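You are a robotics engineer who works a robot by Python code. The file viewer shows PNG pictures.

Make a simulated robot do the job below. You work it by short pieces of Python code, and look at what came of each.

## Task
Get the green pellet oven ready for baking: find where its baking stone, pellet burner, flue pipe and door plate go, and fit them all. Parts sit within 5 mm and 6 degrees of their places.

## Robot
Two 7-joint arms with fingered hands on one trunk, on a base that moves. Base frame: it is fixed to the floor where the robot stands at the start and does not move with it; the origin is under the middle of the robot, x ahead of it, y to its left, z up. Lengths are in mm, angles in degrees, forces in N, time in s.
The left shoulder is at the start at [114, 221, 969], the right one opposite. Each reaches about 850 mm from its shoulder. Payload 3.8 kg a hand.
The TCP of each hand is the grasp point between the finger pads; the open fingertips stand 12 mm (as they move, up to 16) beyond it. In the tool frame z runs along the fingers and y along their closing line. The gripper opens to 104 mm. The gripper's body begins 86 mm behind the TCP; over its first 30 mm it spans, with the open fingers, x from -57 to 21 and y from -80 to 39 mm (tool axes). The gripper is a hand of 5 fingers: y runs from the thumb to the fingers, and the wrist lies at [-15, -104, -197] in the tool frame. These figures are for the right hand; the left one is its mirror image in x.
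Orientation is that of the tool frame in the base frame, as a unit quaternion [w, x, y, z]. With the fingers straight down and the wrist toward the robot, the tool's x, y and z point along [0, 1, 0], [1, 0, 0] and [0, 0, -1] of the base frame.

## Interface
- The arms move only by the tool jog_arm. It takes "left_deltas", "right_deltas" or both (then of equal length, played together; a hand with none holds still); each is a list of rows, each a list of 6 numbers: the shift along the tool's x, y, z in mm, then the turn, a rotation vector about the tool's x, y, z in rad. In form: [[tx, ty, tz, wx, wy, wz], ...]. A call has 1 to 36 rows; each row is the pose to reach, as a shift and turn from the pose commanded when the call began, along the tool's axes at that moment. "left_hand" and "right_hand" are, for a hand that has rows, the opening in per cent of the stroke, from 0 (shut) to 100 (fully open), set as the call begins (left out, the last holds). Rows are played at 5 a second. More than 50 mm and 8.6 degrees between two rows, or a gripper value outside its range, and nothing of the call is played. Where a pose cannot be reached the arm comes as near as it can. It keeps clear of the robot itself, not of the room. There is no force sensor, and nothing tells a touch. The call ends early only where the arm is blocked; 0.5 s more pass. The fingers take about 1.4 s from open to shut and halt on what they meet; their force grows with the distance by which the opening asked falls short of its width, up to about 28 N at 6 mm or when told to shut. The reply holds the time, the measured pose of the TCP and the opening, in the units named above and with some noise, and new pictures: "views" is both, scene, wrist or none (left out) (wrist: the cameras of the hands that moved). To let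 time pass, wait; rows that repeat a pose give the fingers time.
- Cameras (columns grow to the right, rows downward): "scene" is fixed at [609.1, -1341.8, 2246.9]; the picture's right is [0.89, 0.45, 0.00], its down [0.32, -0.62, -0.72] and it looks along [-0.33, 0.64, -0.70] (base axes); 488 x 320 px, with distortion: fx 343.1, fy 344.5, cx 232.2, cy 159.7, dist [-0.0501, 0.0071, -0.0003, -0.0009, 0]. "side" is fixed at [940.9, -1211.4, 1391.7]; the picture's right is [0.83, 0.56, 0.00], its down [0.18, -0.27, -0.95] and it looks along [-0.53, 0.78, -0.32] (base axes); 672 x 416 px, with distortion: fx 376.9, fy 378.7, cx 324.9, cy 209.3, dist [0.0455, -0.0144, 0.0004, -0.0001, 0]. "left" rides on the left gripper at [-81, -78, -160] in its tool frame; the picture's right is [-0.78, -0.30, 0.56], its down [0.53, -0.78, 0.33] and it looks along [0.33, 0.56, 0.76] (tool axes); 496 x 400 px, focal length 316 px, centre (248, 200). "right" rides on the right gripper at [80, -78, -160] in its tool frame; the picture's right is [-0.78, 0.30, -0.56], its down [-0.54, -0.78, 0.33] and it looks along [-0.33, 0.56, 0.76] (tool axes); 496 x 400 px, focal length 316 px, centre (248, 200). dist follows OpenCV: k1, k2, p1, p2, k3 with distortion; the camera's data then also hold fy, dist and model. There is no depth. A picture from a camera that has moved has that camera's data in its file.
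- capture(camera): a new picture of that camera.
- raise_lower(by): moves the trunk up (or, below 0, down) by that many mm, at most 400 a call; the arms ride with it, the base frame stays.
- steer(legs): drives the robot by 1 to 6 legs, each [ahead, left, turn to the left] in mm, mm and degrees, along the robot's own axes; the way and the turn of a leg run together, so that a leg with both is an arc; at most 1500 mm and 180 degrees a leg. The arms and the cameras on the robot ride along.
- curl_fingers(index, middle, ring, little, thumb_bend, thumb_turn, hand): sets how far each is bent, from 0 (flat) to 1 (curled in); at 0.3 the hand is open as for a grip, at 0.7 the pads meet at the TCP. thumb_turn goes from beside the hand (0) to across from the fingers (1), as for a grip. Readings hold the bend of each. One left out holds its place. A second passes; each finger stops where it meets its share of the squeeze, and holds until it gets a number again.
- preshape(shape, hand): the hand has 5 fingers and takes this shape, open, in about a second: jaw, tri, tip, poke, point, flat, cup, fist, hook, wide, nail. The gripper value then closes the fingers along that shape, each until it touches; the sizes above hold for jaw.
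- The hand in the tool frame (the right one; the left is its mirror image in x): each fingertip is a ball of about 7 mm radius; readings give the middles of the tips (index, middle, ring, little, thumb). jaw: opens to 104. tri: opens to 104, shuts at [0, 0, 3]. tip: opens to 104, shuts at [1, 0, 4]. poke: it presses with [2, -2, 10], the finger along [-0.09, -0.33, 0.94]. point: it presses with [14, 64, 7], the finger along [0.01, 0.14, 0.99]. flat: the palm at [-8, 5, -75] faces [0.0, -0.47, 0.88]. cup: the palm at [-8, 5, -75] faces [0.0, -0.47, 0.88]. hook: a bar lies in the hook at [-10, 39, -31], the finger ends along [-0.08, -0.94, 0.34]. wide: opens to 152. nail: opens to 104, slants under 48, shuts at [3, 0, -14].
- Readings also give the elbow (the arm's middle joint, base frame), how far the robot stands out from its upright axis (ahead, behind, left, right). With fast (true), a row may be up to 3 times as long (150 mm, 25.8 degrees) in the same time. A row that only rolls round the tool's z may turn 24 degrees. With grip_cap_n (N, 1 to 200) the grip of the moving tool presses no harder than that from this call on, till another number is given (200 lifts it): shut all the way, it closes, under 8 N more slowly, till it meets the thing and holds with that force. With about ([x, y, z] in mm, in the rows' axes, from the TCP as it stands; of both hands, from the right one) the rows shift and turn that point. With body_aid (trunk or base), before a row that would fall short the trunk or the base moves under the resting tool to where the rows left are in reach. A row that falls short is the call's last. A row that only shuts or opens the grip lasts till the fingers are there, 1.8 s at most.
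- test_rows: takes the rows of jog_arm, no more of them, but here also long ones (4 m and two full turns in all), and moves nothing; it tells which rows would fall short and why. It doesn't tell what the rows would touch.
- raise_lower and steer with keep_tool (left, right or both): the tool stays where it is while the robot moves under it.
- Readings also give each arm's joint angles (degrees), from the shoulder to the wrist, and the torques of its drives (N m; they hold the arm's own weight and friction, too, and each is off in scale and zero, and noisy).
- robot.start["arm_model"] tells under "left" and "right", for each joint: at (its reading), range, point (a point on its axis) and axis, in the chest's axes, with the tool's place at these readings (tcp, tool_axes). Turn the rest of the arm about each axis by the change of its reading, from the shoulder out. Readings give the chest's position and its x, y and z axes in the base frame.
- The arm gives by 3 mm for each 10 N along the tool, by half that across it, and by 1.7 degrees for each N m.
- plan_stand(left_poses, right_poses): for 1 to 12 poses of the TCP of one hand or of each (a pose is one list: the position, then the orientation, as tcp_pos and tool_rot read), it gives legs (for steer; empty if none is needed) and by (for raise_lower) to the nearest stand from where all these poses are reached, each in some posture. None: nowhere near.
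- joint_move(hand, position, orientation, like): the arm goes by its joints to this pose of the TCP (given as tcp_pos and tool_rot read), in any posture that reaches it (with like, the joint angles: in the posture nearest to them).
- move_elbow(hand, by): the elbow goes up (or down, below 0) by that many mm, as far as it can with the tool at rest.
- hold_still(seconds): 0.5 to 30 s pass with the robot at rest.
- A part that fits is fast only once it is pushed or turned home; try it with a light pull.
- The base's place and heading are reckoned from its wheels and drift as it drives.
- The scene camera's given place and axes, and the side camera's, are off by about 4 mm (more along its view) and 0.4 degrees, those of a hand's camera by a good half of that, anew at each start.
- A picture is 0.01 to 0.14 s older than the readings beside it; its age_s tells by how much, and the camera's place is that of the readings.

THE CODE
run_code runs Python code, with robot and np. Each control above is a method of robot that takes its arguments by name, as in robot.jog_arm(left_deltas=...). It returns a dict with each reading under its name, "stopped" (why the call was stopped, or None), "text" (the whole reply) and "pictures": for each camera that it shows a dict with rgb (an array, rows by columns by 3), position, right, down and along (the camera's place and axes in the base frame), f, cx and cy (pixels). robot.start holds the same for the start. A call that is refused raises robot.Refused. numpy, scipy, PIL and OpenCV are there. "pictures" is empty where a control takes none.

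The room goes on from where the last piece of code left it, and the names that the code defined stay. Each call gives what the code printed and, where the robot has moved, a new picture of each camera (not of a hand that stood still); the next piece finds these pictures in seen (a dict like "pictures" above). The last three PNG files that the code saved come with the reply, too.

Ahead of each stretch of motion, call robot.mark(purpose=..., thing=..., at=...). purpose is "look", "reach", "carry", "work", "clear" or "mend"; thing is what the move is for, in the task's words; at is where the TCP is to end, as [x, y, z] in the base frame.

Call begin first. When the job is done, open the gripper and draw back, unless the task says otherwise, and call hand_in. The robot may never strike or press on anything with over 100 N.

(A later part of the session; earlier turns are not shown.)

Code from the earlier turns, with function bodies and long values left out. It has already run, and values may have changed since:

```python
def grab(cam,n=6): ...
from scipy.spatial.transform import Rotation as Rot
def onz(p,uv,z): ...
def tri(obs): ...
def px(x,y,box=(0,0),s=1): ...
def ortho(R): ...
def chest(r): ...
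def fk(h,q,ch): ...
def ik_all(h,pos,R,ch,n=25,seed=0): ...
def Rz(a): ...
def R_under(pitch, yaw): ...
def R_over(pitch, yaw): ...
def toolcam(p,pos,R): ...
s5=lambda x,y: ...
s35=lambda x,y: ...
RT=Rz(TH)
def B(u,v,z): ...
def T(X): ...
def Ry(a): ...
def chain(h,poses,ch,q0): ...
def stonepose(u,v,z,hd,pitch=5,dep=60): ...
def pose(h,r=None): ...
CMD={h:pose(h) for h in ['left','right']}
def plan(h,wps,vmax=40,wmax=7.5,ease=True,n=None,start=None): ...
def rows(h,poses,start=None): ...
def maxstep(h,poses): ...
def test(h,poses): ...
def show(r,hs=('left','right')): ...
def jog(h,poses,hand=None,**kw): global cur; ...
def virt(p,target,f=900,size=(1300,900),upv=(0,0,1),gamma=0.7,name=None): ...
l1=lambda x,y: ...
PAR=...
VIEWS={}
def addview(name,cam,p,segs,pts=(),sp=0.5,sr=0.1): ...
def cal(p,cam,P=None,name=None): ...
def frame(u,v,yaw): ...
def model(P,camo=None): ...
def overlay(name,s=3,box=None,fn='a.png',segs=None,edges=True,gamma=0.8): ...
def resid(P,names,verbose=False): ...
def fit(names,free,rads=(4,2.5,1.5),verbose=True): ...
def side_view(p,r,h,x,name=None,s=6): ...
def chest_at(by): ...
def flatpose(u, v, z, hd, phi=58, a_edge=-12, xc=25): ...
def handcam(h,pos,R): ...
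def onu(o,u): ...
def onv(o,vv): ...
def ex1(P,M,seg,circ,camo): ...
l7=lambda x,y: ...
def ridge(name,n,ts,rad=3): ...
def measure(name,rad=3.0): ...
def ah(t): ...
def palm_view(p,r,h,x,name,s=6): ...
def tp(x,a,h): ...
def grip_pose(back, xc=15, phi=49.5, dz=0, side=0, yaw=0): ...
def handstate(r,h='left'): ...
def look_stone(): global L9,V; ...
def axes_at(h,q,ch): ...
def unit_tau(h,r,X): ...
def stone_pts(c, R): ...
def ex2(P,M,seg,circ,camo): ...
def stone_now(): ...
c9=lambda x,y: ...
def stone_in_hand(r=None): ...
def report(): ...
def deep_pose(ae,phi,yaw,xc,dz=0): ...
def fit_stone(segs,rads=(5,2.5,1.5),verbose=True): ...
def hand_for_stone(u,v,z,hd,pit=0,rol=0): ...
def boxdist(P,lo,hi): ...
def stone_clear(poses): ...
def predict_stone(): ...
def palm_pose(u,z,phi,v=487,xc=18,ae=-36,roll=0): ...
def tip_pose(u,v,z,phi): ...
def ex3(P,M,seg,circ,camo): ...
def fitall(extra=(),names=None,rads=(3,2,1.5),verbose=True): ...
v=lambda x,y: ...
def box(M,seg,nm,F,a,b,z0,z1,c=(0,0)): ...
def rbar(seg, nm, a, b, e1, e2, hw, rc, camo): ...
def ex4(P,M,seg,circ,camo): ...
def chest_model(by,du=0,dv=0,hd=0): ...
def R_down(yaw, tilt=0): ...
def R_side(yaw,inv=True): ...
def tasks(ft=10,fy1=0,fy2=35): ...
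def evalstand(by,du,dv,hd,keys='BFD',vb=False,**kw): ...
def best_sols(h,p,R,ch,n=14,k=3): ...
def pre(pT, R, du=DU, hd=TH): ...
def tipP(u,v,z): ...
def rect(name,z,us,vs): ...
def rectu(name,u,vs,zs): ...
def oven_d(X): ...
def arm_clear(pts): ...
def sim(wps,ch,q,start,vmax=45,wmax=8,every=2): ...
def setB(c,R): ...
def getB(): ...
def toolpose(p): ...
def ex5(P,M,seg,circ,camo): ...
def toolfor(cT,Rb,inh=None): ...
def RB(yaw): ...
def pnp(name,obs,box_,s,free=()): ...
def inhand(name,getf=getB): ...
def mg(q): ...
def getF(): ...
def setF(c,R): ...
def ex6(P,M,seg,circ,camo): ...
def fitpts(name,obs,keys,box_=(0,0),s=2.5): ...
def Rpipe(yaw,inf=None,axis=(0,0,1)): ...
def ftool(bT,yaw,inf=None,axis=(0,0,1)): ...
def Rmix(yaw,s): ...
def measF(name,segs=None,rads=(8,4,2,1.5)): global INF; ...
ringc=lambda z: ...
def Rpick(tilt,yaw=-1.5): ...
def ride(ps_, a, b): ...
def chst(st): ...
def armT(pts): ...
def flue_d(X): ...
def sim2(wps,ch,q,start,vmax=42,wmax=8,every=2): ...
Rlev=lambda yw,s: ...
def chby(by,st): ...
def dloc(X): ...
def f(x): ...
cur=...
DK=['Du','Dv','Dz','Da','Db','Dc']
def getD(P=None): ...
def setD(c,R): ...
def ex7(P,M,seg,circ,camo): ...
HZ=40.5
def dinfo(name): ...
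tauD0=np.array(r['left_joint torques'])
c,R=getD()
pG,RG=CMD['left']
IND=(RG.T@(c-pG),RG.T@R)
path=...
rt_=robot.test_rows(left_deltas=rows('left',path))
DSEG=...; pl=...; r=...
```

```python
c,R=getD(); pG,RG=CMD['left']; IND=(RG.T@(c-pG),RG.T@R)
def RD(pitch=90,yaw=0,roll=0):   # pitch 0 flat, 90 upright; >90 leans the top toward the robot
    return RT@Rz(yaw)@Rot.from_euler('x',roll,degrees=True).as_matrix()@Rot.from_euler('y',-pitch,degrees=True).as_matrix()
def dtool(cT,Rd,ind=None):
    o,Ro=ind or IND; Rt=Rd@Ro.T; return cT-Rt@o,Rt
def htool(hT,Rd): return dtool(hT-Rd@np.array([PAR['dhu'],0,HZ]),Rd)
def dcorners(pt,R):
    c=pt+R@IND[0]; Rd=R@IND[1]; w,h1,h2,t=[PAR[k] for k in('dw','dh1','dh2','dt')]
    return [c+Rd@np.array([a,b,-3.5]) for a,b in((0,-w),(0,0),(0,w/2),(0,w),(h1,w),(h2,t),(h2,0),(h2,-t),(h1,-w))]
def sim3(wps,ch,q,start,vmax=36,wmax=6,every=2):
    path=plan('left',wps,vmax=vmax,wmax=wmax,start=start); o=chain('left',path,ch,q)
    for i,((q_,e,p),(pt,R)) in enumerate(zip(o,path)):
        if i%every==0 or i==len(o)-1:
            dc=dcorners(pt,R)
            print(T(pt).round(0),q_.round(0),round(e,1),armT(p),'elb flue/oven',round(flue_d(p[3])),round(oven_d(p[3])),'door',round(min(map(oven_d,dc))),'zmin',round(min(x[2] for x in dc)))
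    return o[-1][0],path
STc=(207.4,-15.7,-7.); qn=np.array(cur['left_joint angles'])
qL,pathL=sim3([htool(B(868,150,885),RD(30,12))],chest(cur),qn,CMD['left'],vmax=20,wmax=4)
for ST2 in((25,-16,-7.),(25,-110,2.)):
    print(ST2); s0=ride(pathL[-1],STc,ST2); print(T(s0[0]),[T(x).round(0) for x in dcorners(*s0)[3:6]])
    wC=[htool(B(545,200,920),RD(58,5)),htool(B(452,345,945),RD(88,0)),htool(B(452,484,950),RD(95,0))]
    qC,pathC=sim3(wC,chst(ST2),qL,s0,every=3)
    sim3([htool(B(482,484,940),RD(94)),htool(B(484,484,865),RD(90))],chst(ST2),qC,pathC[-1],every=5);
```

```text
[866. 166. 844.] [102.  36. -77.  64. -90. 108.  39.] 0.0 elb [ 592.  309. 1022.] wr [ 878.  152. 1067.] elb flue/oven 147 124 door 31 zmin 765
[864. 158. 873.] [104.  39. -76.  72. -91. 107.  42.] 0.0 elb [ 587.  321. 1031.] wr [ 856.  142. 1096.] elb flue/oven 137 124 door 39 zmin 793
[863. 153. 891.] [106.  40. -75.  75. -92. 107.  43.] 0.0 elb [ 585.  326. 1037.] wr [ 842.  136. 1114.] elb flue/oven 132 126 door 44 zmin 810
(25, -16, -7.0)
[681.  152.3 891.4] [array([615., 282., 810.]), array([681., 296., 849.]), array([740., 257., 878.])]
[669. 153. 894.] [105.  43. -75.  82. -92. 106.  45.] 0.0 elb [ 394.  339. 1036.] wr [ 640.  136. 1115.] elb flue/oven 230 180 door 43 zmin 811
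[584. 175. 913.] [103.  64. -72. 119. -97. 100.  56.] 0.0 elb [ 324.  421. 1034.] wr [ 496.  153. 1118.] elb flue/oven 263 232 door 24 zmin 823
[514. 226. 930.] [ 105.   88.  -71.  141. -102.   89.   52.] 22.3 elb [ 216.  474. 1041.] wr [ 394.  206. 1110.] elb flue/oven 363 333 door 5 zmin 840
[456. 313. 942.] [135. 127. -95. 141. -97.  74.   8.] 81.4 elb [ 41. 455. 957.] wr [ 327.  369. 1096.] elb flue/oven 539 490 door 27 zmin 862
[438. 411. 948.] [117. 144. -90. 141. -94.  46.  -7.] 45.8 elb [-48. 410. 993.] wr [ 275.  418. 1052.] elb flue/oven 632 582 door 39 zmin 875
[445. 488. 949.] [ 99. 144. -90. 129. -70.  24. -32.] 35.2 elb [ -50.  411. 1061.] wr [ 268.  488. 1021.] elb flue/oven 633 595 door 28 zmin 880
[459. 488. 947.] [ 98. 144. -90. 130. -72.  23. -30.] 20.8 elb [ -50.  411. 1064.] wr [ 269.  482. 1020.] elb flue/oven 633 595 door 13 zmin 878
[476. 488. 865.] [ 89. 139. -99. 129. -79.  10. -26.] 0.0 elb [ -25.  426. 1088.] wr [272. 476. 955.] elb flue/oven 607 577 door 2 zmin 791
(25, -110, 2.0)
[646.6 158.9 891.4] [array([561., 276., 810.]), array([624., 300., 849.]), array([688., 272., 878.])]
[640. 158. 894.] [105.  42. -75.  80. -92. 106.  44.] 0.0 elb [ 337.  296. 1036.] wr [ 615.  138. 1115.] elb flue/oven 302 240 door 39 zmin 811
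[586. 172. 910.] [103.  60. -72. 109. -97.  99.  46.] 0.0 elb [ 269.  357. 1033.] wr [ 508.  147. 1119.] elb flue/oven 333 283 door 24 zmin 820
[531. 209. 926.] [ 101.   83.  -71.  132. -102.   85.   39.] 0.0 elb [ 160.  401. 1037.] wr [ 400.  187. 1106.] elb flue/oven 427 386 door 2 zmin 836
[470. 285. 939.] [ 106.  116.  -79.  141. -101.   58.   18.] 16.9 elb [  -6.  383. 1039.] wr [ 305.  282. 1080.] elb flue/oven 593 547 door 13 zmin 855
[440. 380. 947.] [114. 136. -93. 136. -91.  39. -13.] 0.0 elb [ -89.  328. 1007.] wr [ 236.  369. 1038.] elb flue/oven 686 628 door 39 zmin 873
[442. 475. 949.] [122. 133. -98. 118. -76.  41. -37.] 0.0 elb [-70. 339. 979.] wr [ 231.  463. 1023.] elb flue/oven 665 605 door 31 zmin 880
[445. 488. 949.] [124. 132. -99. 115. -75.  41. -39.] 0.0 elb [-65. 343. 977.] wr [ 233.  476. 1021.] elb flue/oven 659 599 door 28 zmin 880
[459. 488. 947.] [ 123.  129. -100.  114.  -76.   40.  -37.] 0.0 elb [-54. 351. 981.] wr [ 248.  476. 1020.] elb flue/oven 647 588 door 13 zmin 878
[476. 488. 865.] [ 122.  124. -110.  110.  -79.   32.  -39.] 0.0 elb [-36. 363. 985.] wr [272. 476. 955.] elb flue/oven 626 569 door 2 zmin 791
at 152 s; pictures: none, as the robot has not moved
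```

```python
ps=cal(grab('side',4),'side'); pc=cal(grab('scene',4),'scene')
X_,e=tri([(ps,px(520,392,(0,0),2)),(pc,px(613,382,(0,0),3))]); print('steel table corner',T(X_).round(0),e.round(1))
print('front edge',[T(onz(pc,px(*xy,(0,0),3),X_[2])).round(0) for xy in((613,382),(345,585),(82,790))])
for ST2 in((30,-165,7.),(30,-210,12.)):
    print(ST2); s0=ride(pathL[-1],STc,ST2); print(T(s0[0]),[T(x).round(0) for x in dcorners(*s0)[3:6]])
    wC=[htool(B(490,185,925),RD(48,14)),htool(B(440,320,948),RD(66,5)),htool(B(448,484,950),RD(94,0))]
    qC,pathC=sim3(wC,chst(ST2),qL,s0,every=2)
    sim3([htool(B(482,484,940),RD(94)),htool(B(484,484,865),RD(90))],chst(ST2),qC,pathC[-1],every=5);
```

```text
steel table corner [-366.   49.  843.] [ 0.7 -0.3 -0.9  0.5]
front edge [array([-365.,   57.,  843.]), array([-368., -665.,  843.]), array([ -364., -1173.,   843.])]
(30, -165, 7.0)
[625.8 157.  891.4] [array([530., 266., 810.]), array([591., 296., 849.]), array([657., 273., 878.])]
[610. 155. 895.] [105.  44. -74.  82. -92. 106.  45.] 0.0 elb [ 301.  271. 1036.] wr [ 588.  133. 1117.] elb flue/oven 346 280 door 44 zmin 813
[539. 160. 913.] [104.  59. -71. 108. -91. 104.  50.] 0.0 elb [ 236.  320. 1036.] wr [ 488.  130. 1129.] elb flue/oven 379 321 door 37 zmin 825
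[486. 185. 929.] [104.  76. -69. 126. -92.  99.  45.] 0.0 elb [ 157.  350. 1039.] wr [ 402.  151. 1134.] elb flue/oven 442 391 door 47 zmin 840
[457. 239. 942.] [104.  95. -68. 133. -92.  88.  30.] 0.0 elb [  61.  355. 1044.] wr [ 342.  208. 1131.] elb flue/oven 534 484 door 52 zmin 852
[435. 313. 951.] [107. 113. -73. 131. -90.  74.   8.] 0.0 elb [ -26.  331. 1040.] wr [ 290.  287. 1120.] elb flue/oven 624 571 door 61 zmin 862
[427. 381. 951.] [111. 122. -83. 125. -86.  58. -11.] 0.0 elb [ -68.  309. 1027.] wr [ 252.  360. 1088.] elb flue/oven 670 612 door 61 zmin 866
[432. 449. 950.] [118. 123. -93. 112. -76.  46. -33.] 0.0 elb [ -68.  307. 1005.] wr [ 232.  434. 1049.] elb flue/oven 671 609 door 49 zmin 874
[440. 488. 949.] [ 124.  120. -101.  103.  -67.   43.  -47.] 0.0 elb [-54. 314. 990.] wr [ 230.  476. 1025.] elb flue/oven 655 592 door 33 zmin 880
[452. 488. 948.] [ 124.  118. -101.  102.  -68.   42.  -46.] 0.0 elb [-46. 319. 992.] wr [ 242.  476. 1024.] elb flue/oven 646 583 door 21 zmin 878
[476. 488. 865.] [ 123.  113. -113.   97.  -66.   33.  -51.] 0.0 elb [-21. 331. 996.] wr [272. 476. 955.] elb flue/oven 619 558 door 2 zmin 791
(30, -210, 12.0)
[595.5 162.7 891.4] [array([491., 263., 810.]), array([549., 298., 849.]), array([617., 281., 878.])]
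[584. 161. 895.] [105.  43. -74.  81. -92. 106.  44.] 0.0 elb [ 263.  247. 1036.] wr [ 563.  137. 1117.] elb flue/oven 390 321 door 42 zmin 812
[528. 164. 913.] [104.  57. -72. 104. -92. 103.  45.] 0.0 elb [ 202.  287. 1036.] wr [ 478.  133. 1129.] elb flue/oven 423 360 door 40 zmin 825
[485. 186. 929.] [104.  72. -69. 119. -93.  98.  37.] 0.0 elb [ 129.  311. 1038.] wr [ 401.  152. 1134.] elb flue/oven 481 423 door 47 zmin 840
[457. 238. 943.] [103.  89. -69. 125. -93.  86.  23.] 0.0 elb [  44.  315. 1042.] wr [ 341.  207. 1131.] elb flue/oven 561 505 door 52 zmin 852
[435. 314. 951.] [104. 104. -72. 122. -89.  72.   2.] 0.0 elb [ -31.  297. 1044.] wr [ 290.  288. 1119.] elb flue/oven 637 580 door 61 zmin 862
[427. 381. 951.] [106. 112. -80. 115. -83.  56. -17.] 0.0 elb [ -65.  282. 1038.] wr [ 251.  360. 1088.] elb flue/oven 674 614 door 61 zmin 866
[432. 449. 950.] [112. 111. -91. 101. -68.  44. -41.] 0.0 elb [ -60.  284. 1025.] wr [ 232.  434. 1049.] elb flue/oven 669 607 door 49 zmin 874
[440. 488. 949.] [117. 107. -99.  90. -55.  41. -57.] 0.0 elb [ -43.  292. 1017.] wr [ 230.  476. 1025.] elb flue/oven 650 588 door 33 zmin 880
[452. 488. 948.] [117. 105. -99.  89. -55.  40. -56.] 0.0 elb [ -34.  296. 1019.] wr [ 242.  476. 1024.] elb flue/oven 640 579 door 21 zmin 878
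[476. 488. 865.] [ 114.   99. -109.   84.  -48.   32.  -64.] 0.0 elb [  -2.  306. 1021.] wr [272. 476. 955.] elb flue/oven 607 547 door 2 zmin 791
at 152 s; pictures: none, as the robot has not moved
```

```python
ST2=(35,-190,10.); leg=[-177.1,-170.1,17.0]
st=np.array(STc,float)
for i in range(10):
    a=np.radians(st[2]+leg[2]/20); st=st+np.array([(leg[0]*np.cos(a)-leg[1]*np.sin(a))/10,(leg[0]*np.sin(a)+leg[1]*np.cos(a))/10,leg[2]/10])
    s0=ride(pathL[-1],STc,tuple(st))
    if i%2: print(st.round(0),T(s0[0]).round(0),round(min(map(oven_d,dcorners(*s0)))))
rt_=robot.test_rows(left_deltas=rows('left',pathL)); print(len(pathL),rt_['text'][:60])
def measD(name,segs=None,rads=(8,4,2,1.5),extra=()):
    pl=grab('left',16); addview(name,'left',pl,segs or VIEWS['L44']['segs'])
    p1_,R1_=CMD['left']; setD(p1_+R1_@IND[0],R1_@IND[1])
    overlay(name,s=2.5,fn='a.png',gamma=0.7,edges=False,segs=DSEG+list(extra))
    fit([name],DK,rads=rads); dinfo(name)
    overlay(name,s=2.5,fn='b.png',gamma=0.7)
    c,R=getD(); return (R1_.T@(c-p1_),R1_.T@R)
if 'every row' in rt_['text']:
    r=jog('left',pathL); print(r['left_bend'],r['left_fingertips'])
    new=measD('L45')
```

```text
[169. -46.  -4.] [814. 161. 891.] 36
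[132. -79.  -0.] [764. 166. 891.] 32
[  98. -114.    3.] [714. 168. 891.] 31
[  66. -151.    7.] [664. 167. 891.] 34
[  35. -190.   10.] [614. 163. 891.] 40
5 every row is in reach
left fingertips at the last pose, as n
t 153.2 stopped None
left T [864.3 153.9 889.2] err [ 0.9  1.3 -2.2] [-0.3  0.2 -0. ] open 11.6 q [105.4, 39.7, -74.9, 74.7, -92.1, 106.7, 42.6] tau [21.4, -0.7, 9.12, 0.5, -0.05, 0.15, 0.04] elbT [ 584.8  322.9 1036.6]
[0.64, 0.65, 0.65, 0.7, 0.62, 1.0] [[-7.4, 12.7, 4.1], [11.4, 14.2, 3.8], [27.4, 13.8, -0.2], [41.5, 9.6, -11.6], [3.6, -16.5, 2.0]]
L45  Db:-0.2/1.0 Dt:-0.2/0.4 Dl:-0.1/0.5 Dsr:-0.0/0.7 Dr:-0.1/0.0
Du=824.23(0.3) Dv=141.63(0.2) Dz=821.37(0.4) Da=13.67(0.5) Db=-34.10(0.7) Dc=5.16(0.3)
handle in tool [19.7 -0.4 -7.3] 
axes in tool x100
 [[  -1. -100.   -2.]
 [ -97.    1.  -24.]
 [  24.    2.  -97.]]
corners [array([846.1,   2.4, 793.2]), array([802.3, 280.9, 849.6]), array([950.1,  52.7, 879.3]), array([921.4, 234.8, 916.2])]
at 153 s; pictures: scene, left, side, a.png, b.png
```

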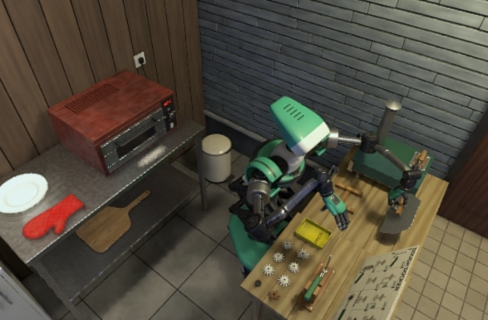

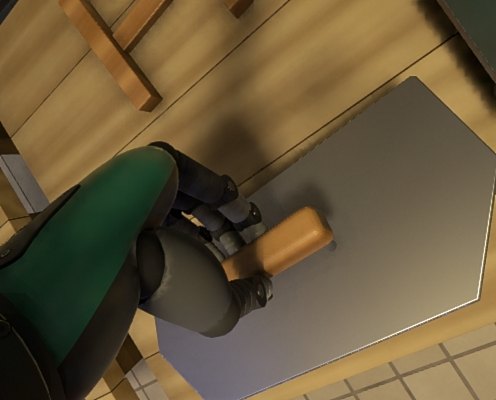

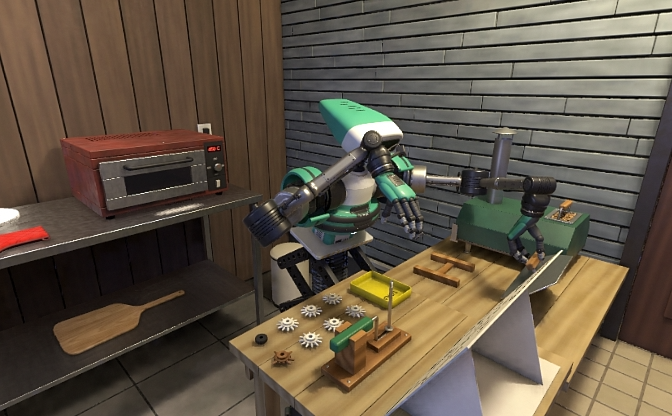

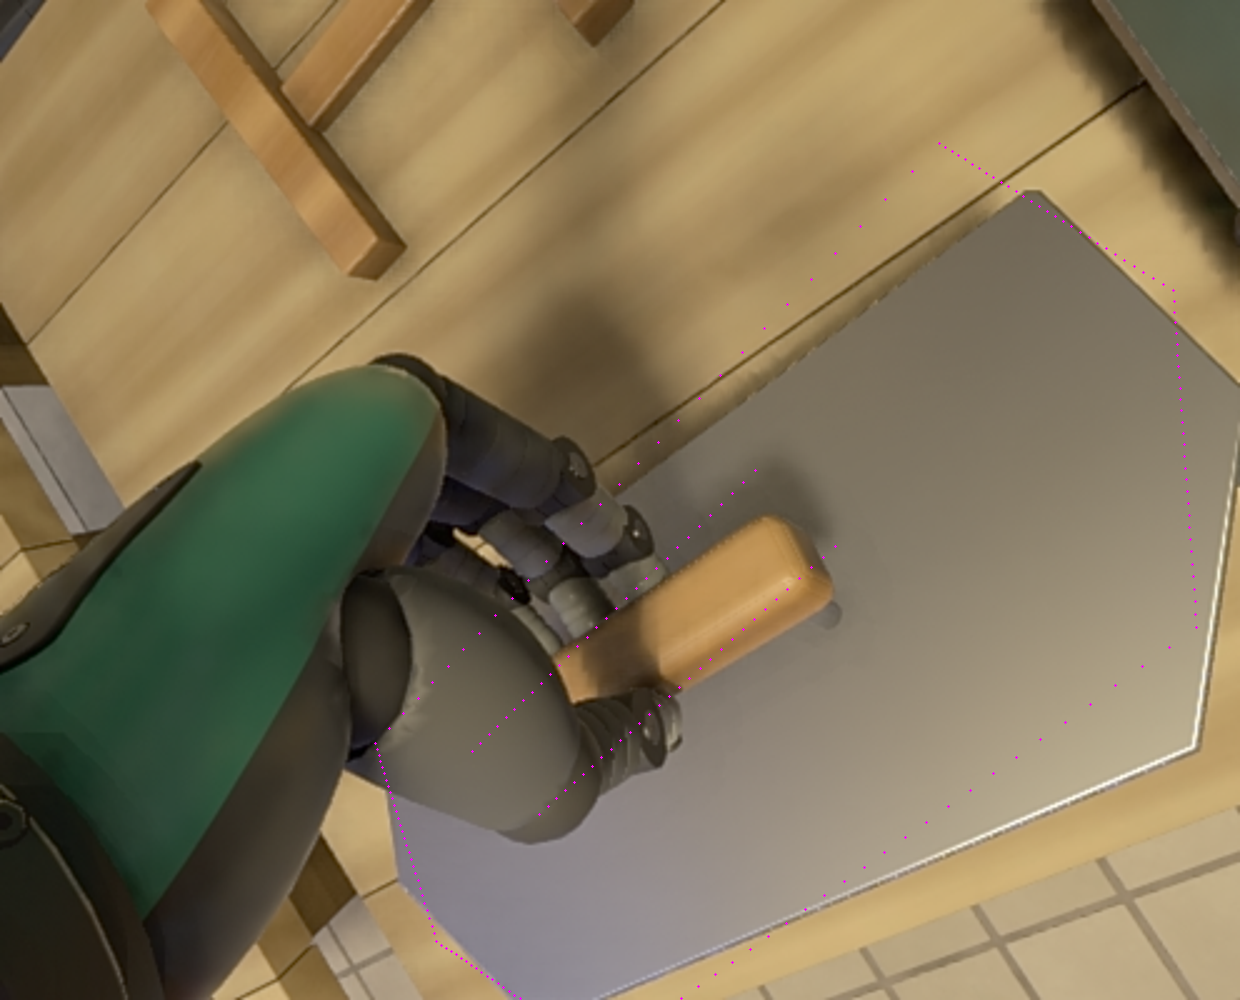

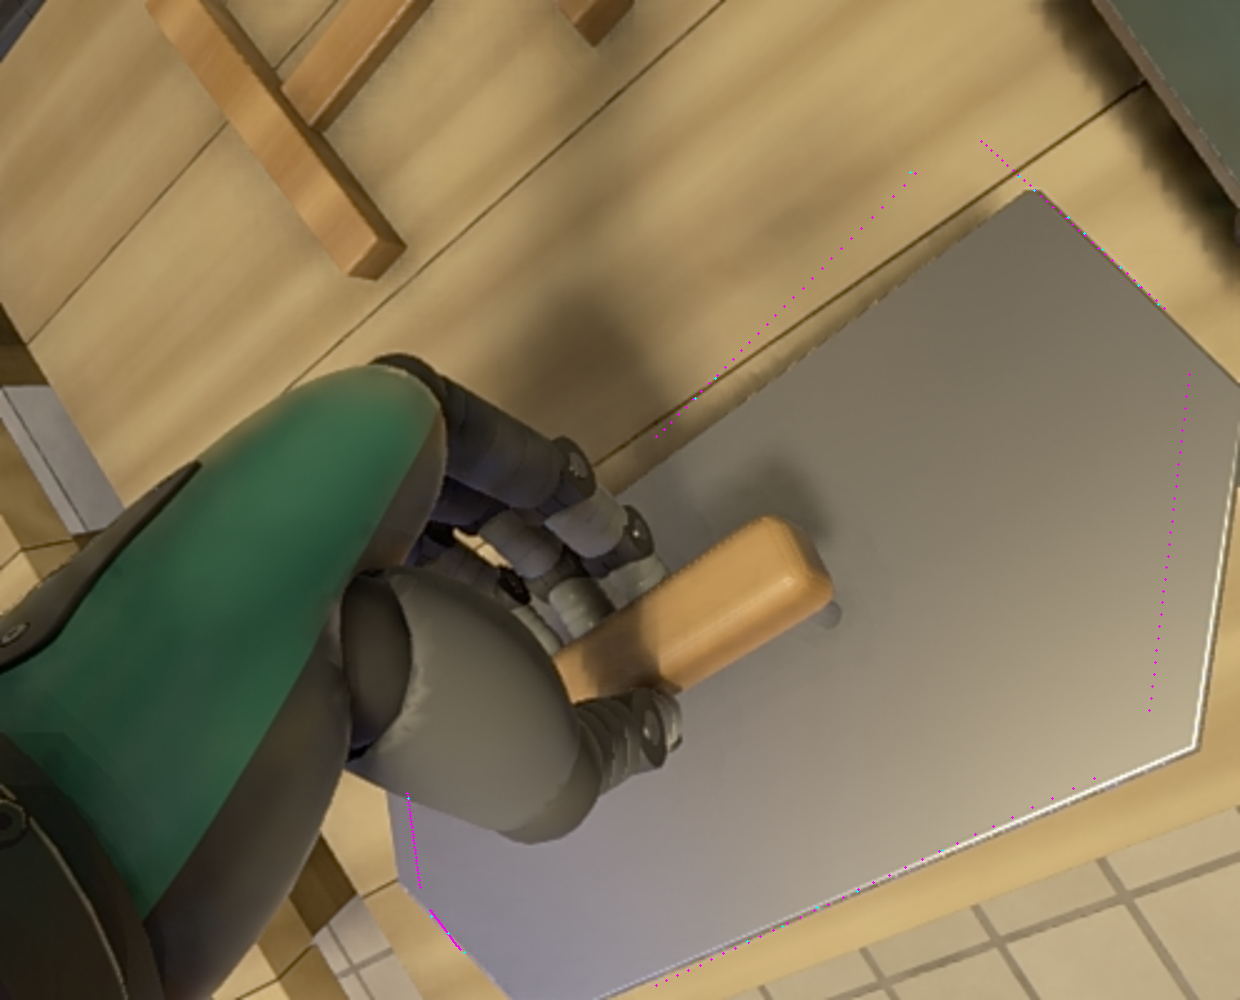

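```python
fitpts('L45',{'Db':[(630,488),(1010,200)],'Dl':[(1055,203),(1230,376)],'Dsl':[(1236,440),(1200,720)],'Dt':[(1170,757),(620,990)],'Dsr':[(410,893),(500,987)],'Dr':[(388,800),(396,865)]},DK)
VIEWS['L45']['segs']=[('Db',0.6,0.95),('Dt',0.25,0.95),('Dl',0.1,0.9),('Dsl',0.2,0.9),('Dsr',0.1,0.6),('Dr',0.65,0.95)]
fit(['L45'],DK,rads=(2.5,1.5)); dinfo('L45')
overlay('L45',s=2.5,fn='a.png',gamma=0.7,segs=DSEG)
c,R=getD(); pG,RG=CMD['left']; IND=(RG.T@(c-pG),RG.T@R)
st=np.array(STc,float)
for i in range(10):
    a=np.radians(st[2]+leg[2]/20); st=st+np.array([(leg[0]*np.cos(a)-leg[1]*np.sin(a))/10,(leg[0]*np.sin(a)+leg[1]*np.cos(a))/10,leg[2]/10])
    s0=ride(CMD['left'],STc,tuple(st))
    if i%2: print(st.round(0),T(s0[0]).round(0),round(min(map(oven_d,dcorners(*s0)))),round(min(x[2] for x in dcorners(*s0))))
```

```text
{'Du': np.float64(827.11), 'Dv': np.float64(149.18), 'Dz': np.float64(812.42), 'Da': np.float64(4.17), 'Db': np.float64(-31.79), 'Dc': np.float64(1.58)} [ 0.4  0.1 -0.8  0.2  1.2 -0.7  0.2 -0.1 -0.2 -0.1 -0.1  0.5]
L45  Db:-0.2/0.3 Dt:-0.1/0.6 Dl:0.1/0.1 Dsl:-0.1/0.1 Dsr:0.1/0.2 Dr:-0.3/0.1
Du=827.41(0.2) Dv=149.28(0.1) Dz=812.67(0.2) Da=4.32(0.2) Db=-32.09(0.3) Dc=1.51(0.1)
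handle in tool [6.1 0.1 3.6] 
axes in tool x100
 [[   0. -100.    2.]
 [-100.   -0.   -7.]
 [   7.   -2. -100.]]
corners [array([834. ,   6. , 803.4]), array([820.9, 292.6, 821.9]), array([946.2,  56.2, 878.5]), array([937.6, 243.6, 890.6])]
[169. -46.  -4.] [814. 161. 891.] 37 800
[132. -79.  -0.] [764. 166. 891.] 32 800
[  98. -114.    3.] [714. 168. 891.] 29 800
[  66. -151.    7.] [664. 167. 891.] 30 800
[  35. -190.   10.] [614. 163. 891.] 35 800
at 153 s; pictures: a.png
```

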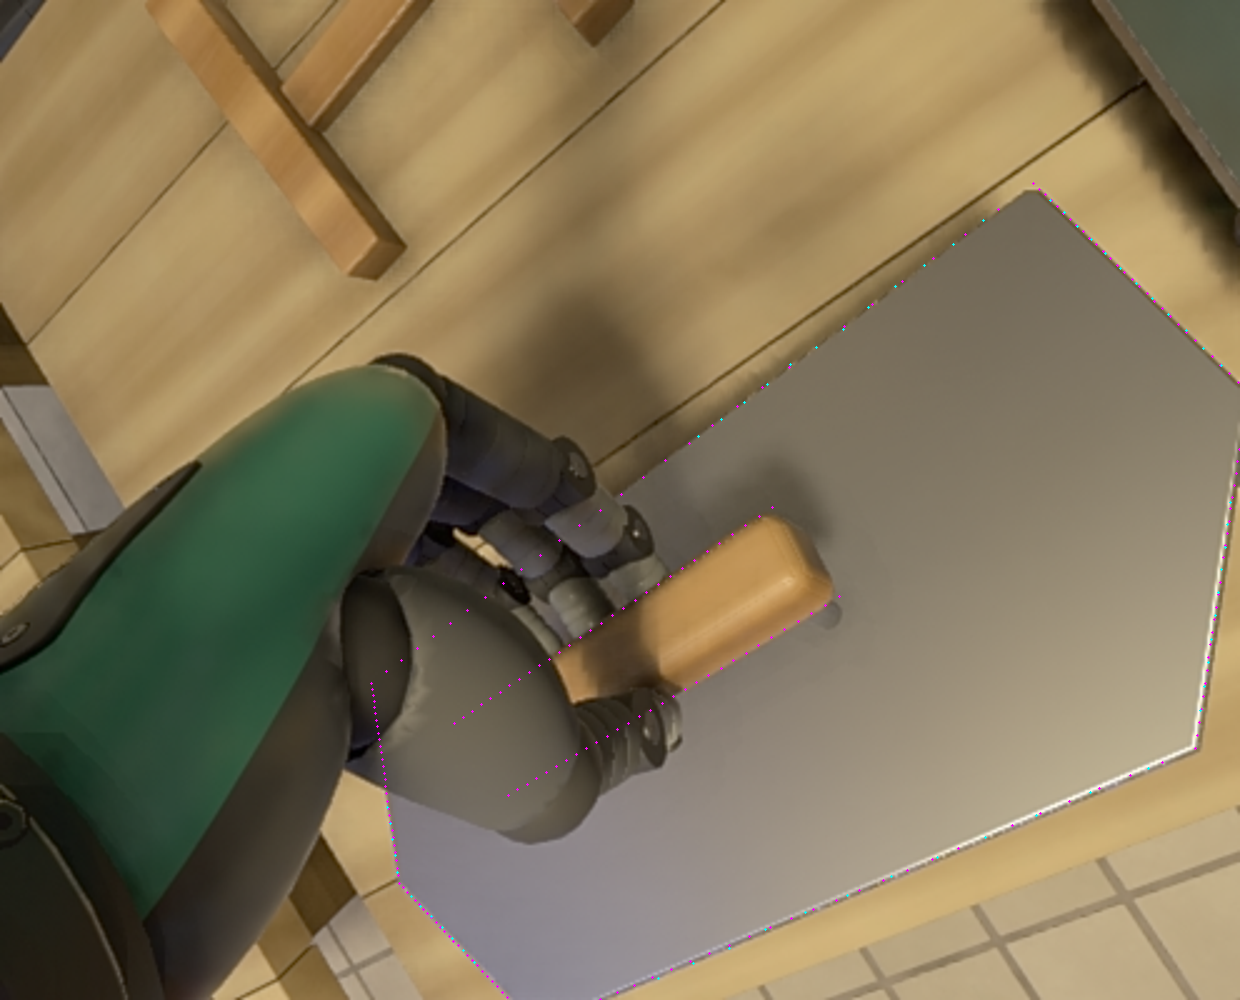

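```python
import inspect
robot.mark(purpose='carry',thing='door plate',at=[float(x) for x in B(482,486,940)])
r=robot.steer(legs=[leg]); cur=r
print(r['text'])
```

```text
t: 155.6
left_tcp_pos: [633.3, 48.8, 889.5]
left_tool_rot: [-0.213, 0.717, -0.636, 0.189]
left_opening: 12.5
left_shape: jaw
left_bend: [0.65, 0.66, 0.67, 0.7, 0.62, 1.0]
left_fingertips: [[-7.1, 14.6, 4.2], [11.3, 13.0, 3.7], [26.7, 11.0, 0.2], [41.5, 9.6, -11.6], [0.4, -17.4, 2.9]]
left_joint angles: [105.3, 39.7, -74.9, 74.5, -92.1, 106.7, 42.5]
left_joint torques: [20.89, -0.52, 8.61, 0.76, -0.18, -0.02, 0.02]
left_elbow: [335.6, 189.2, 1034.3]
right_tcp_pos: [460.6, -371.1, 1039.6]
right_tool_rot: [0.001, 0.712, 0.702, -0.001]
right_opening: 103.6
right_shape: jaw
right_bend: [0.3, 0.3, 0.3, 0.3, 0.3, 0.97]
right_fingertips: [[6.0, 58.6, 2.5], [-11.2, 59.4, 3.4], [-27.8, 59.2, 0.2], [-42.8, 57.6, -18.6], [-0.6, -58.6, 1.8]]
right_joint angles: [108.1, 55.4, -51.7, 124.8, -101.7, 107.3, -119.0]
right_joint torques: [9.28, 0.91, 6.56, -0.93, -0.72, -0.39, 0.27]
right_elbow: [267.5, -640.5, 1054.5]
trunk travel left (down, up): [-126.0, 331.0]
robot x, y, heading: [-4.4, -192.9, -0.8]
stands out: [667.0, 361.0, 459.0, 524.0]
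chest position: [49.6, -193.6, 1044.7]
chest axes: [[0.9595, -0.0127, -0.2814], [0.0133, 0.9999, 0.0002], [0.2814, -0.0039, 0.9596]]
at 156 s; pictures: scene, right, left, side
```

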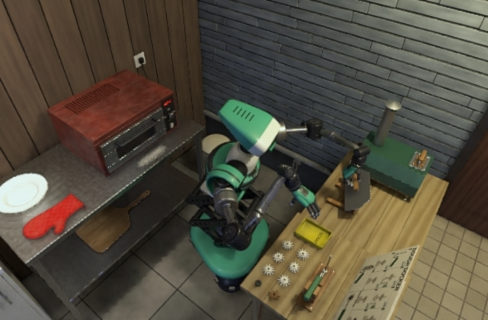

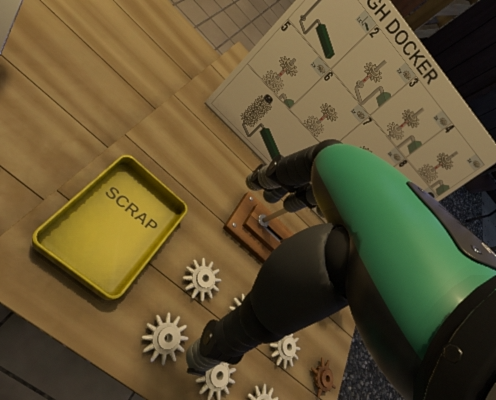

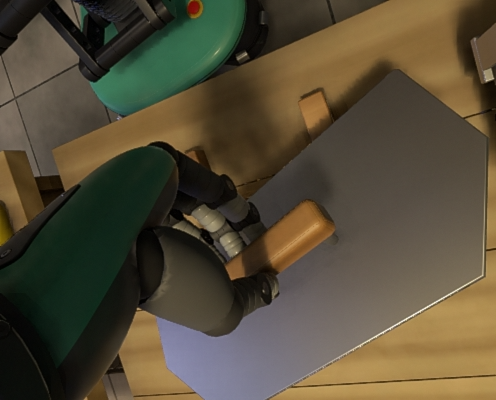

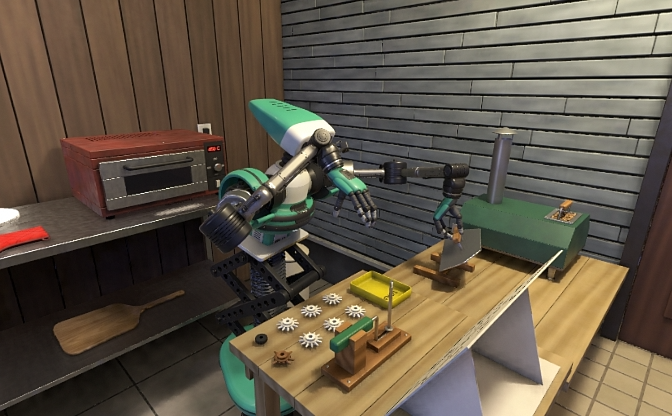

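```python
xy=cur['robot x, y, heading']; st=T([xy[0],xy[1],0]); STc=(float(st[0]),float(st[1]),xy[2]+10.6); print(STc)
CMD['left']=pose('left'); CMD['right']=pose('right')
show(cur)
np.set_printoptions(precision=3,suppress=True)
print(IND)
IND_old=IND
INDn=measD('L46'); print(INDn)
print(np.degrees(Rot.from_matrix(INDn[1]@IND_old[1].T).as_rotvec()))
np.set_printoptions(precision=1,suppress=True)
```

```text
(31.159299996935683, -190.417614793645, 9.799999999999999)
t 155.6 stopped None
left T [613.5 164.5 889.5] err [0. 0. 0.] [0. 0. 0.] open 12.5 q [105.3, 39.7, -74.9, 74.5, -92.1, 106.7, 42.5] tau [20.89, -0.52, 8.61, 0.76, -0.18, -0.02, 0.02] elbT [ 295.1  247.7 1034.3]
right T [ 521.  -280.  1039.6] err [0. 0. 0.] [0. 0. 0.] open 103.6 q [108.1, 55.4, -51.7, 124.8, -101.7, 107.3, -119.0] tau [9.28, 0.91, 6.56, -0.93, -0.72, -0.39, 0.27] elbT [ 380.8 -580.4 1054.5]
(array([ 3.296, 73.429, 45.925]), array([[ 0.004, -0.998,  0.067],
       [-1.   , -0.005, -0.022],
       [ 0.022, -0.067, -0.998]]))
L46  Db:-0.1/0.3 Dt:-0.1/0.6 Dl:0.0/0.2 Dsl:-0.2/0.9 Dsr:0.1/0.1 Dr:-0.0/0.1
Du=580.00(0.2) Dv=146.82(0.1) Dz=812.09(0.2) Da=7.63(0.2) Db=-30.51(0.3) Dc=23.08(0.1)
handle in tool [ 2.797 -0.858  4.921] 
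axes in tool x100
 [[  -9. -100.    3.]
 [ -99.    9.   -7.]
 [   7.   -4. -100.]]
corners [array([638.4,  15.5, 809.2]), array([521.6, 278.1, 815. ]), array([724.4, 106.7, 880.3]), array([648. , 278.4, 884. ])]
(array([ 6.773, 73.487, 44.504]), array([[-0.087, -0.993,  0.076],
       [-0.996,  0.085, -0.037],
       [ 0.031, -0.079, -0.996]]))
[-0.524 -0.686 -5.198]
at 156 s; pictures: a.png, b.png
```

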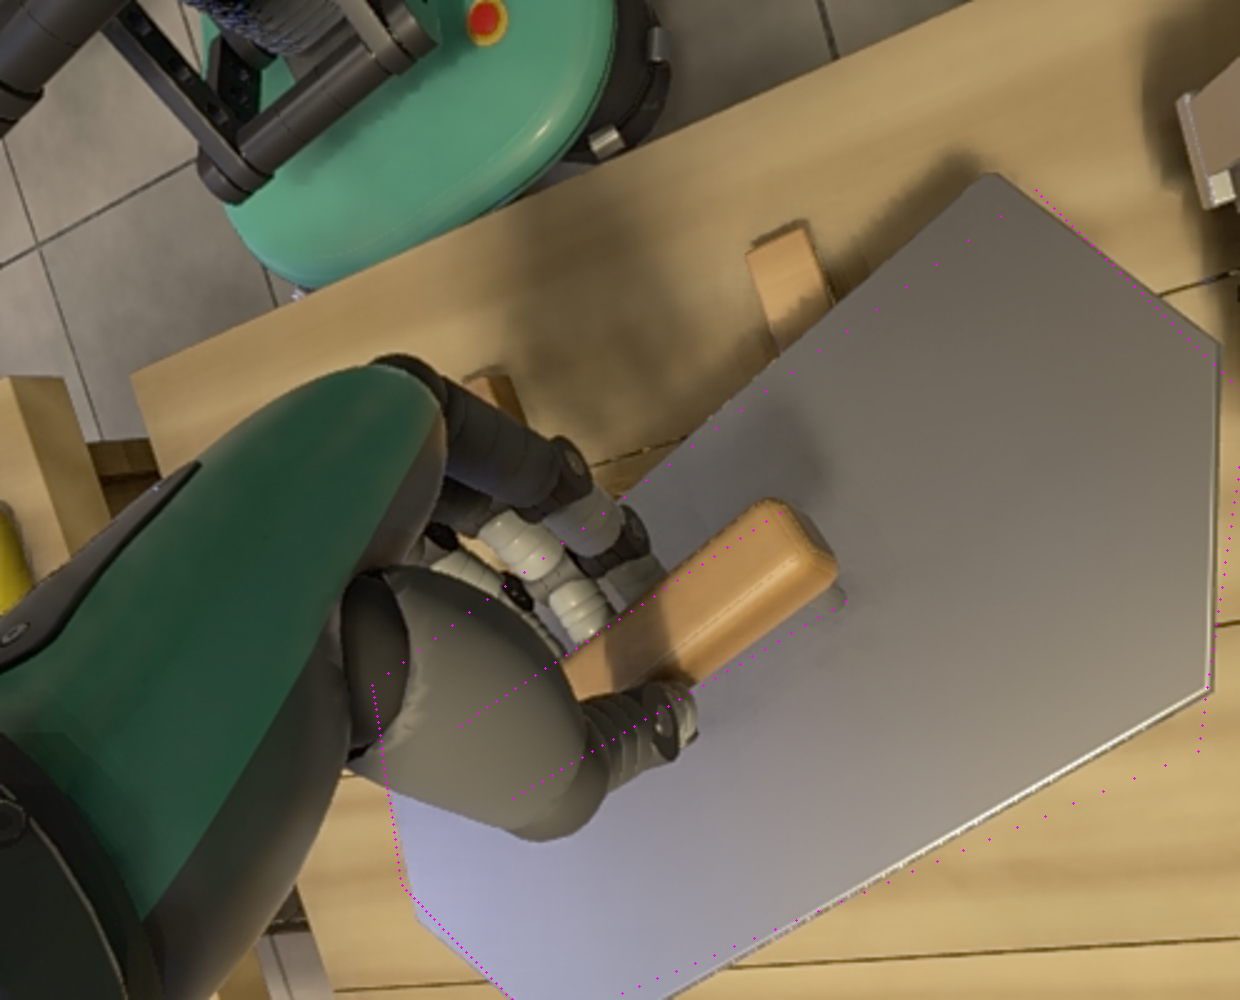

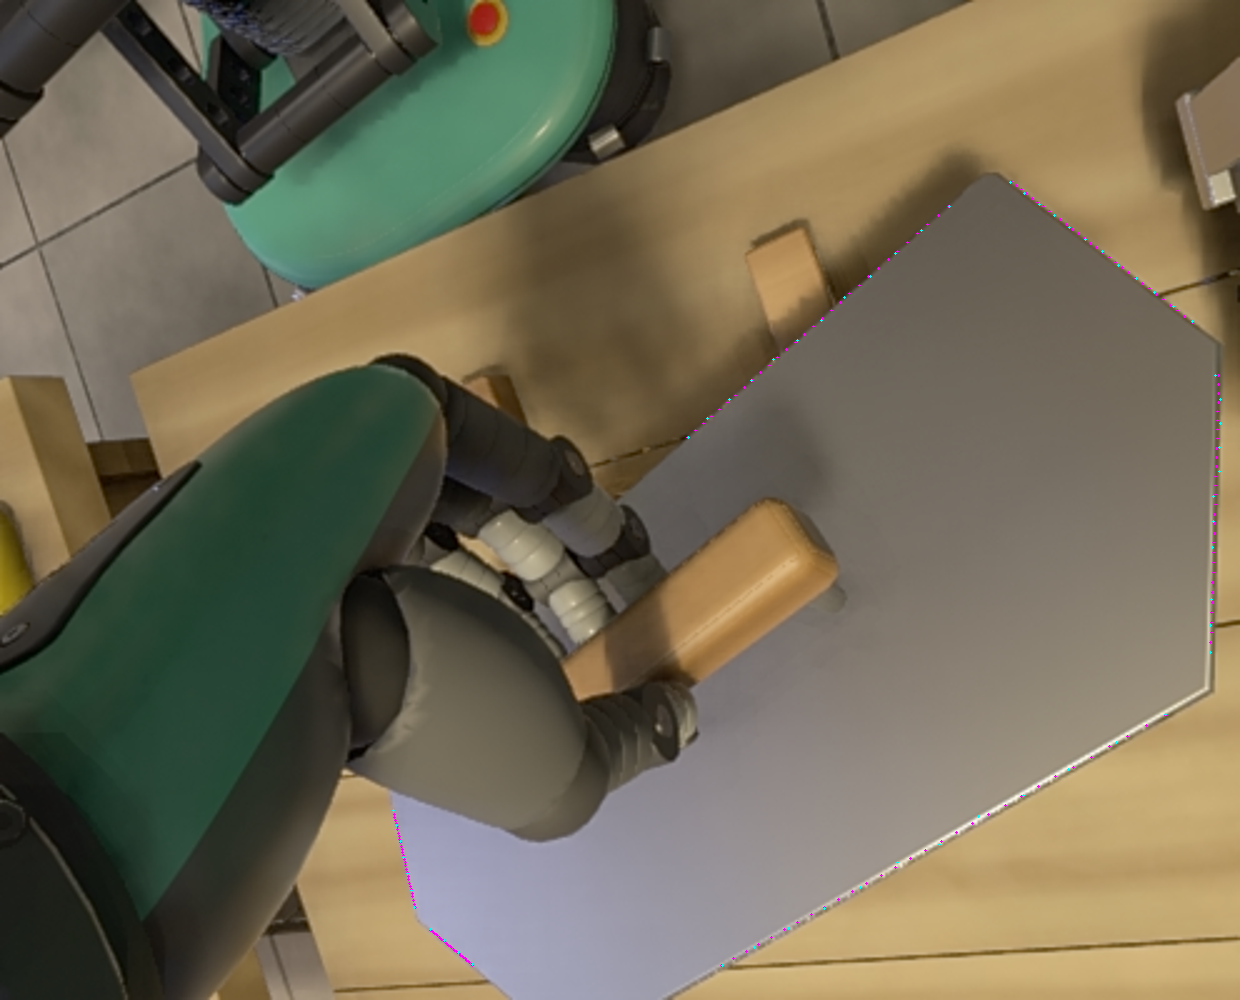

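```python
IND=INDn
wC=[htool(B(490,185,925),RD(48,14)), htool(B(440,320,948),RD(66,5)), htool(B(448,484,950),RD(94,0))]
q0=np.array(cur['left_joint angles'])
qe,path=sim3(wC,chest(cur),q0,CMD['left'])
print(len(path))
print(robot.test_rows(left_deltas=rows('left',path))['text'])
print('--- slide'); 
qe2,p2=sim3([htool(B(483,486,940),RD(94,0)),htool(B(486,486,865),RD(90,0))],chest(cur),qe,path[-1],vmax=15)
print('--- sag 15'); 
qe3,p3=sim3([htool(B(470,486,945),RD(109,0)),htool(B(483,486,940),RD(109,0)),htool(B(486,486,865),RD(105,0))],chest(cur),qe,path[-1],vmax=15)
```

```text
[599. 163. 894.] [105.  43. -74.  81. -92. 106.  44.] 0.0 elb [ 282.  260. 1036.] wr [ 578.  141. 1115.] elb flue/oven 368 300 door 36 zmin 810
[530. 166. 912.] [104.  60. -71. 107. -90. 103.  49.] 0.0 elb [ 213.  307. 1035.] wr [ 480.  140. 1129.] elb flue/oven 405 345 door 33 zmin 827
[482. 189. 929.] [103.  76. -68. 122. -91.  97.  43.] 0.0 elb [ 136.  332. 1039.] wr [ 400.  161. 1135.] elb flue/oven 468 414 door 47 zmin 841
[455. 246. 942.] [103.  93. -68. 128. -90.  86.  28.] 0.0 elb [  46.  334. 1044.] wr [ 342.  220. 1133.] elb flue/oven 553 500 door 53 zmin 853
[435. 319. 949.] [104. 108. -72. 125. -87.  73.   7.] 0.0 elb [ -27.  315. 1045.] wr [ 293.  298. 1121.] elb flue/oven 629 574 door 61 zmin 862
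[428. 384. 949.] [107. 116. -81. 118. -81.  58. -12.] 0.0 elb [ -62.  298. 1037.] wr [ 255.  367. 1090.] elb flue/oven 667 609 door 61 zmin 866
[434. 451. 949.] [113. 115. -91. 105. -70.  47. -34.] 0.0 elb [ -60.  299. 1021.] wr [ 236.  439. 1053.] elb flue/oven 664 604 door 49 zmin 874
[442. 488. 948.] [119. 113. -98.  95. -59.  44. -48.] 0.0 elb [ -45.  306. 1011.] wr [ 234.  480. 1031.] elb flue/oven 648 587 door 33 zmin 880
15
every row is in reach
left fingertips at the last pose, as now bent (base frame): [[531.0, 404.0, 936.0], [526.0, 387.0, 936.0], [518.0, 372.0, 936.0], [503.0, 361.0, 934.0], [524.0, 396.0, 967.0]]
--- slide
[448. 488. 948.] [119. 111. -99.  95. -60.  43. -48.] 0.0 elb [ -40.  308. 1012.] wr [ 240.  480. 1030.] elb flue/oven 643 582 door 27 zmin 879
[474. 490. 941.] [ 119.  107. -100.   92.  -59.   41.  -48.] 0.0 elb [ -19.  317. 1016.] wr [ 266.  482. 1024.] elb flue/oven 620 561 door 1 zmin 873
[478. 490. 927.] [ 118.  106. -102.   91.  -59.   40.  -48.] 0.0 elb [ -14.  319. 1017.] wr [ 272.  482. 1013.] elb flue/oven 615 556 door 0 zmin 858
[480. 490. 901.] [ 118.  105. -105.   90.  -58.   38.  -50.] 0.0 elb [ -10.  321. 1017.] wr [276. 482. 993.] elb flue/oven 611 552 door 0 zmin 830
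[480. 490. 871.] [ 117.  104. -109.   89.  -55.   35.  -53.] 0.0 elb [  -6.  322. 1016.] wr [278. 482. 966.] elb flue/oven 606 547 door 0 zmin 798
[480. 490. 864.] [ 117.  104. -110.   89.  -54.   34.  -54.] 0.0 elb [  -4.  322. 1016.] wr [278. 482. 960.] elb flue/oven 605 546 door 0 zmin 791
--- sag 15
[444. 488. 948.] [ 120.  113. -100.   95.  -58.   42.  -50.] 0.0 elb [ -45.  305. 1008.] wr [ 234.  480. 1023.] elb flue/oven 649 587 door 29 zmin 881
[458. 490. 944.] [ 130.  113. -112.   94.  -46.   34.  -64.] 0.0 elb [-40. 305. 988.] wr [238. 482. 983.] elb flue/oven 644 579 door 4 zmin 888
[478. 490. 934.] [ 137.  111. -121.   91.  -40.   30.  -72.] 0.0 elb [-24. 311. 980.] wr [256. 482. 961.] elb flue/oven 627 562 door 0 zmin 882
[480. 490. 914.] [ 137.  110. -124.   90.  -39.   29.  -73.] 0.0 elb [-21. 312. 980.] wr [259. 482. 947.] elb flue/oven 624 559 door 0 zmin 860
[480. 490. 884.] [ 140.  110. -130.   89.  -36.   28.  -78.] 0.0 elb [-17. 312. 975.] wr [260. 482. 922.] elb flue/oven 620 554 door 0 zmin 828
[480. 490. 862.] [ 143.  109. -135.   87.  -34.   28.  -81.] 0.0 elb [-13. 313. 971.] wr [261. 482. 903.] elb flue/oven 616 550 door 0 zmin 805
at 156 s; pictures: scene, side
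```

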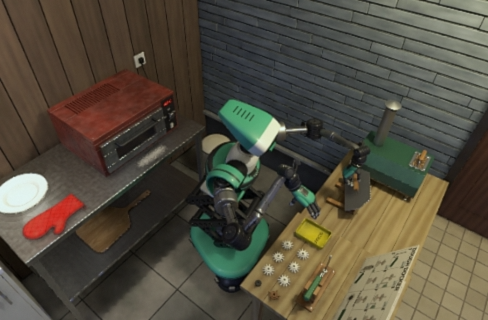

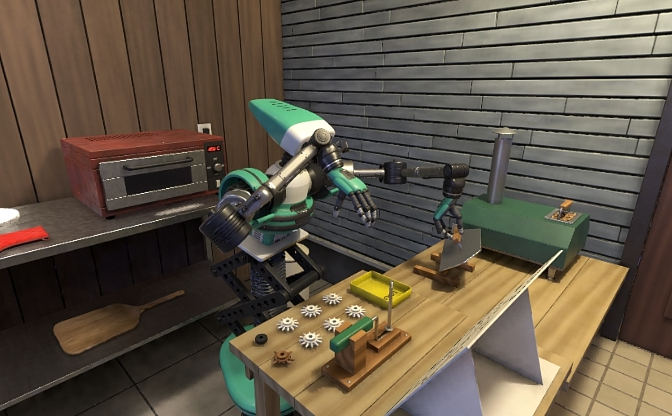

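```python
robot.mark(purpose='carry',thing='door plate',at=[float(x) for x in B(480,490,864)])
w1=[htool(B(492,185,925),RD(48,14)), htool(B(460,255,942),RD(60,9))]
qe,path=sim3(w1,chest(cur),np.array(cur['left_joint angles']),CMD['left'])
r=jog('left',path)
INDn=measD('L47'); print(np.degrees(Rot.from_matrix(INDn[1]@IND[1].T).as_rotvec()))
```

```text
[598. 162. 894.] [105.  44. -74.  81. -92. 106.  44.] 0.0 elb [ 281.  260. 1036.] wr [ 577.  141. 1115.] elb flue/oven 368 300 door 36 zmin 810
[531. 165. 912.] [103.  60. -71. 107. -91. 103.  48.] 0.0 elb [ 213.  307. 1035.] wr [ 480.  139. 1128.] elb flue/oven 405 345 door 33 zmin 827
[483. 191. 930.] [103.  76. -68. 123. -91.  97.  43.] 0.0 elb [ 134.  332. 1039.] wr [ 399.  162. 1135.] elb flue/oven 470 416 door 46 zmin 842
[457. 244. 942.] [103.  93. -68. 129. -91.  85.  29.] 0.0 elb [  44.  334. 1044.] wr [ 340.  216. 1130.] elb flue/oven 555 502 door 52 zmin 854
[454. 258. 944.] [103.  97. -69. 129. -91.  82.  25.] 0.0 elb [  28.  331. 1045.] wr [ 330.  230. 1128.] elb flue/oven 571 519 door 53 zmin 856
t 157.7 stopped None
left T [453.2 258.5 944.3] err [-0.4  0.4  0.4] [ 0.2  0.2 -0. ] open 12.5 q [98.9, 96.8, -64.4, 128.7, -90.5, 82.2, 25.2] tau [8.26, 2.09, 9.13, -1.83, -0.84, -1.17, 0.01] elbT [  27.1  334.2 1049.1]
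L47  Db:0.2/0.4 Dt:0.2/0.1 Dl:-0.3/0.4 Dsl:0.5/0.6 Dsr:-0.2/0.1 Dr:0.1/0.2
Du=458.40(0.2) Dv=252.91(0.1) Dz=857.48(0.2) Da=2.35(0.2) Db=-58.40(0.4) Dc=10.76(0.1)
handle in tool [1.5 0.1 6.2] 
axes in tool x100
 [[ -15.  -99.    6.]
 [ -99.   15.   -7.]
 [   6.   -7. -100.]]
corners [array([483.6, 111.6, 865.2]), array([433.2, 394.2, 849.8]), array([543.7, 179. , 977.4]), array([510.8, 363.8, 967.3])]
[-1.4  0.7 -3.3]
at 158 s; pictures: scene, left, side, a.png, b.png
```

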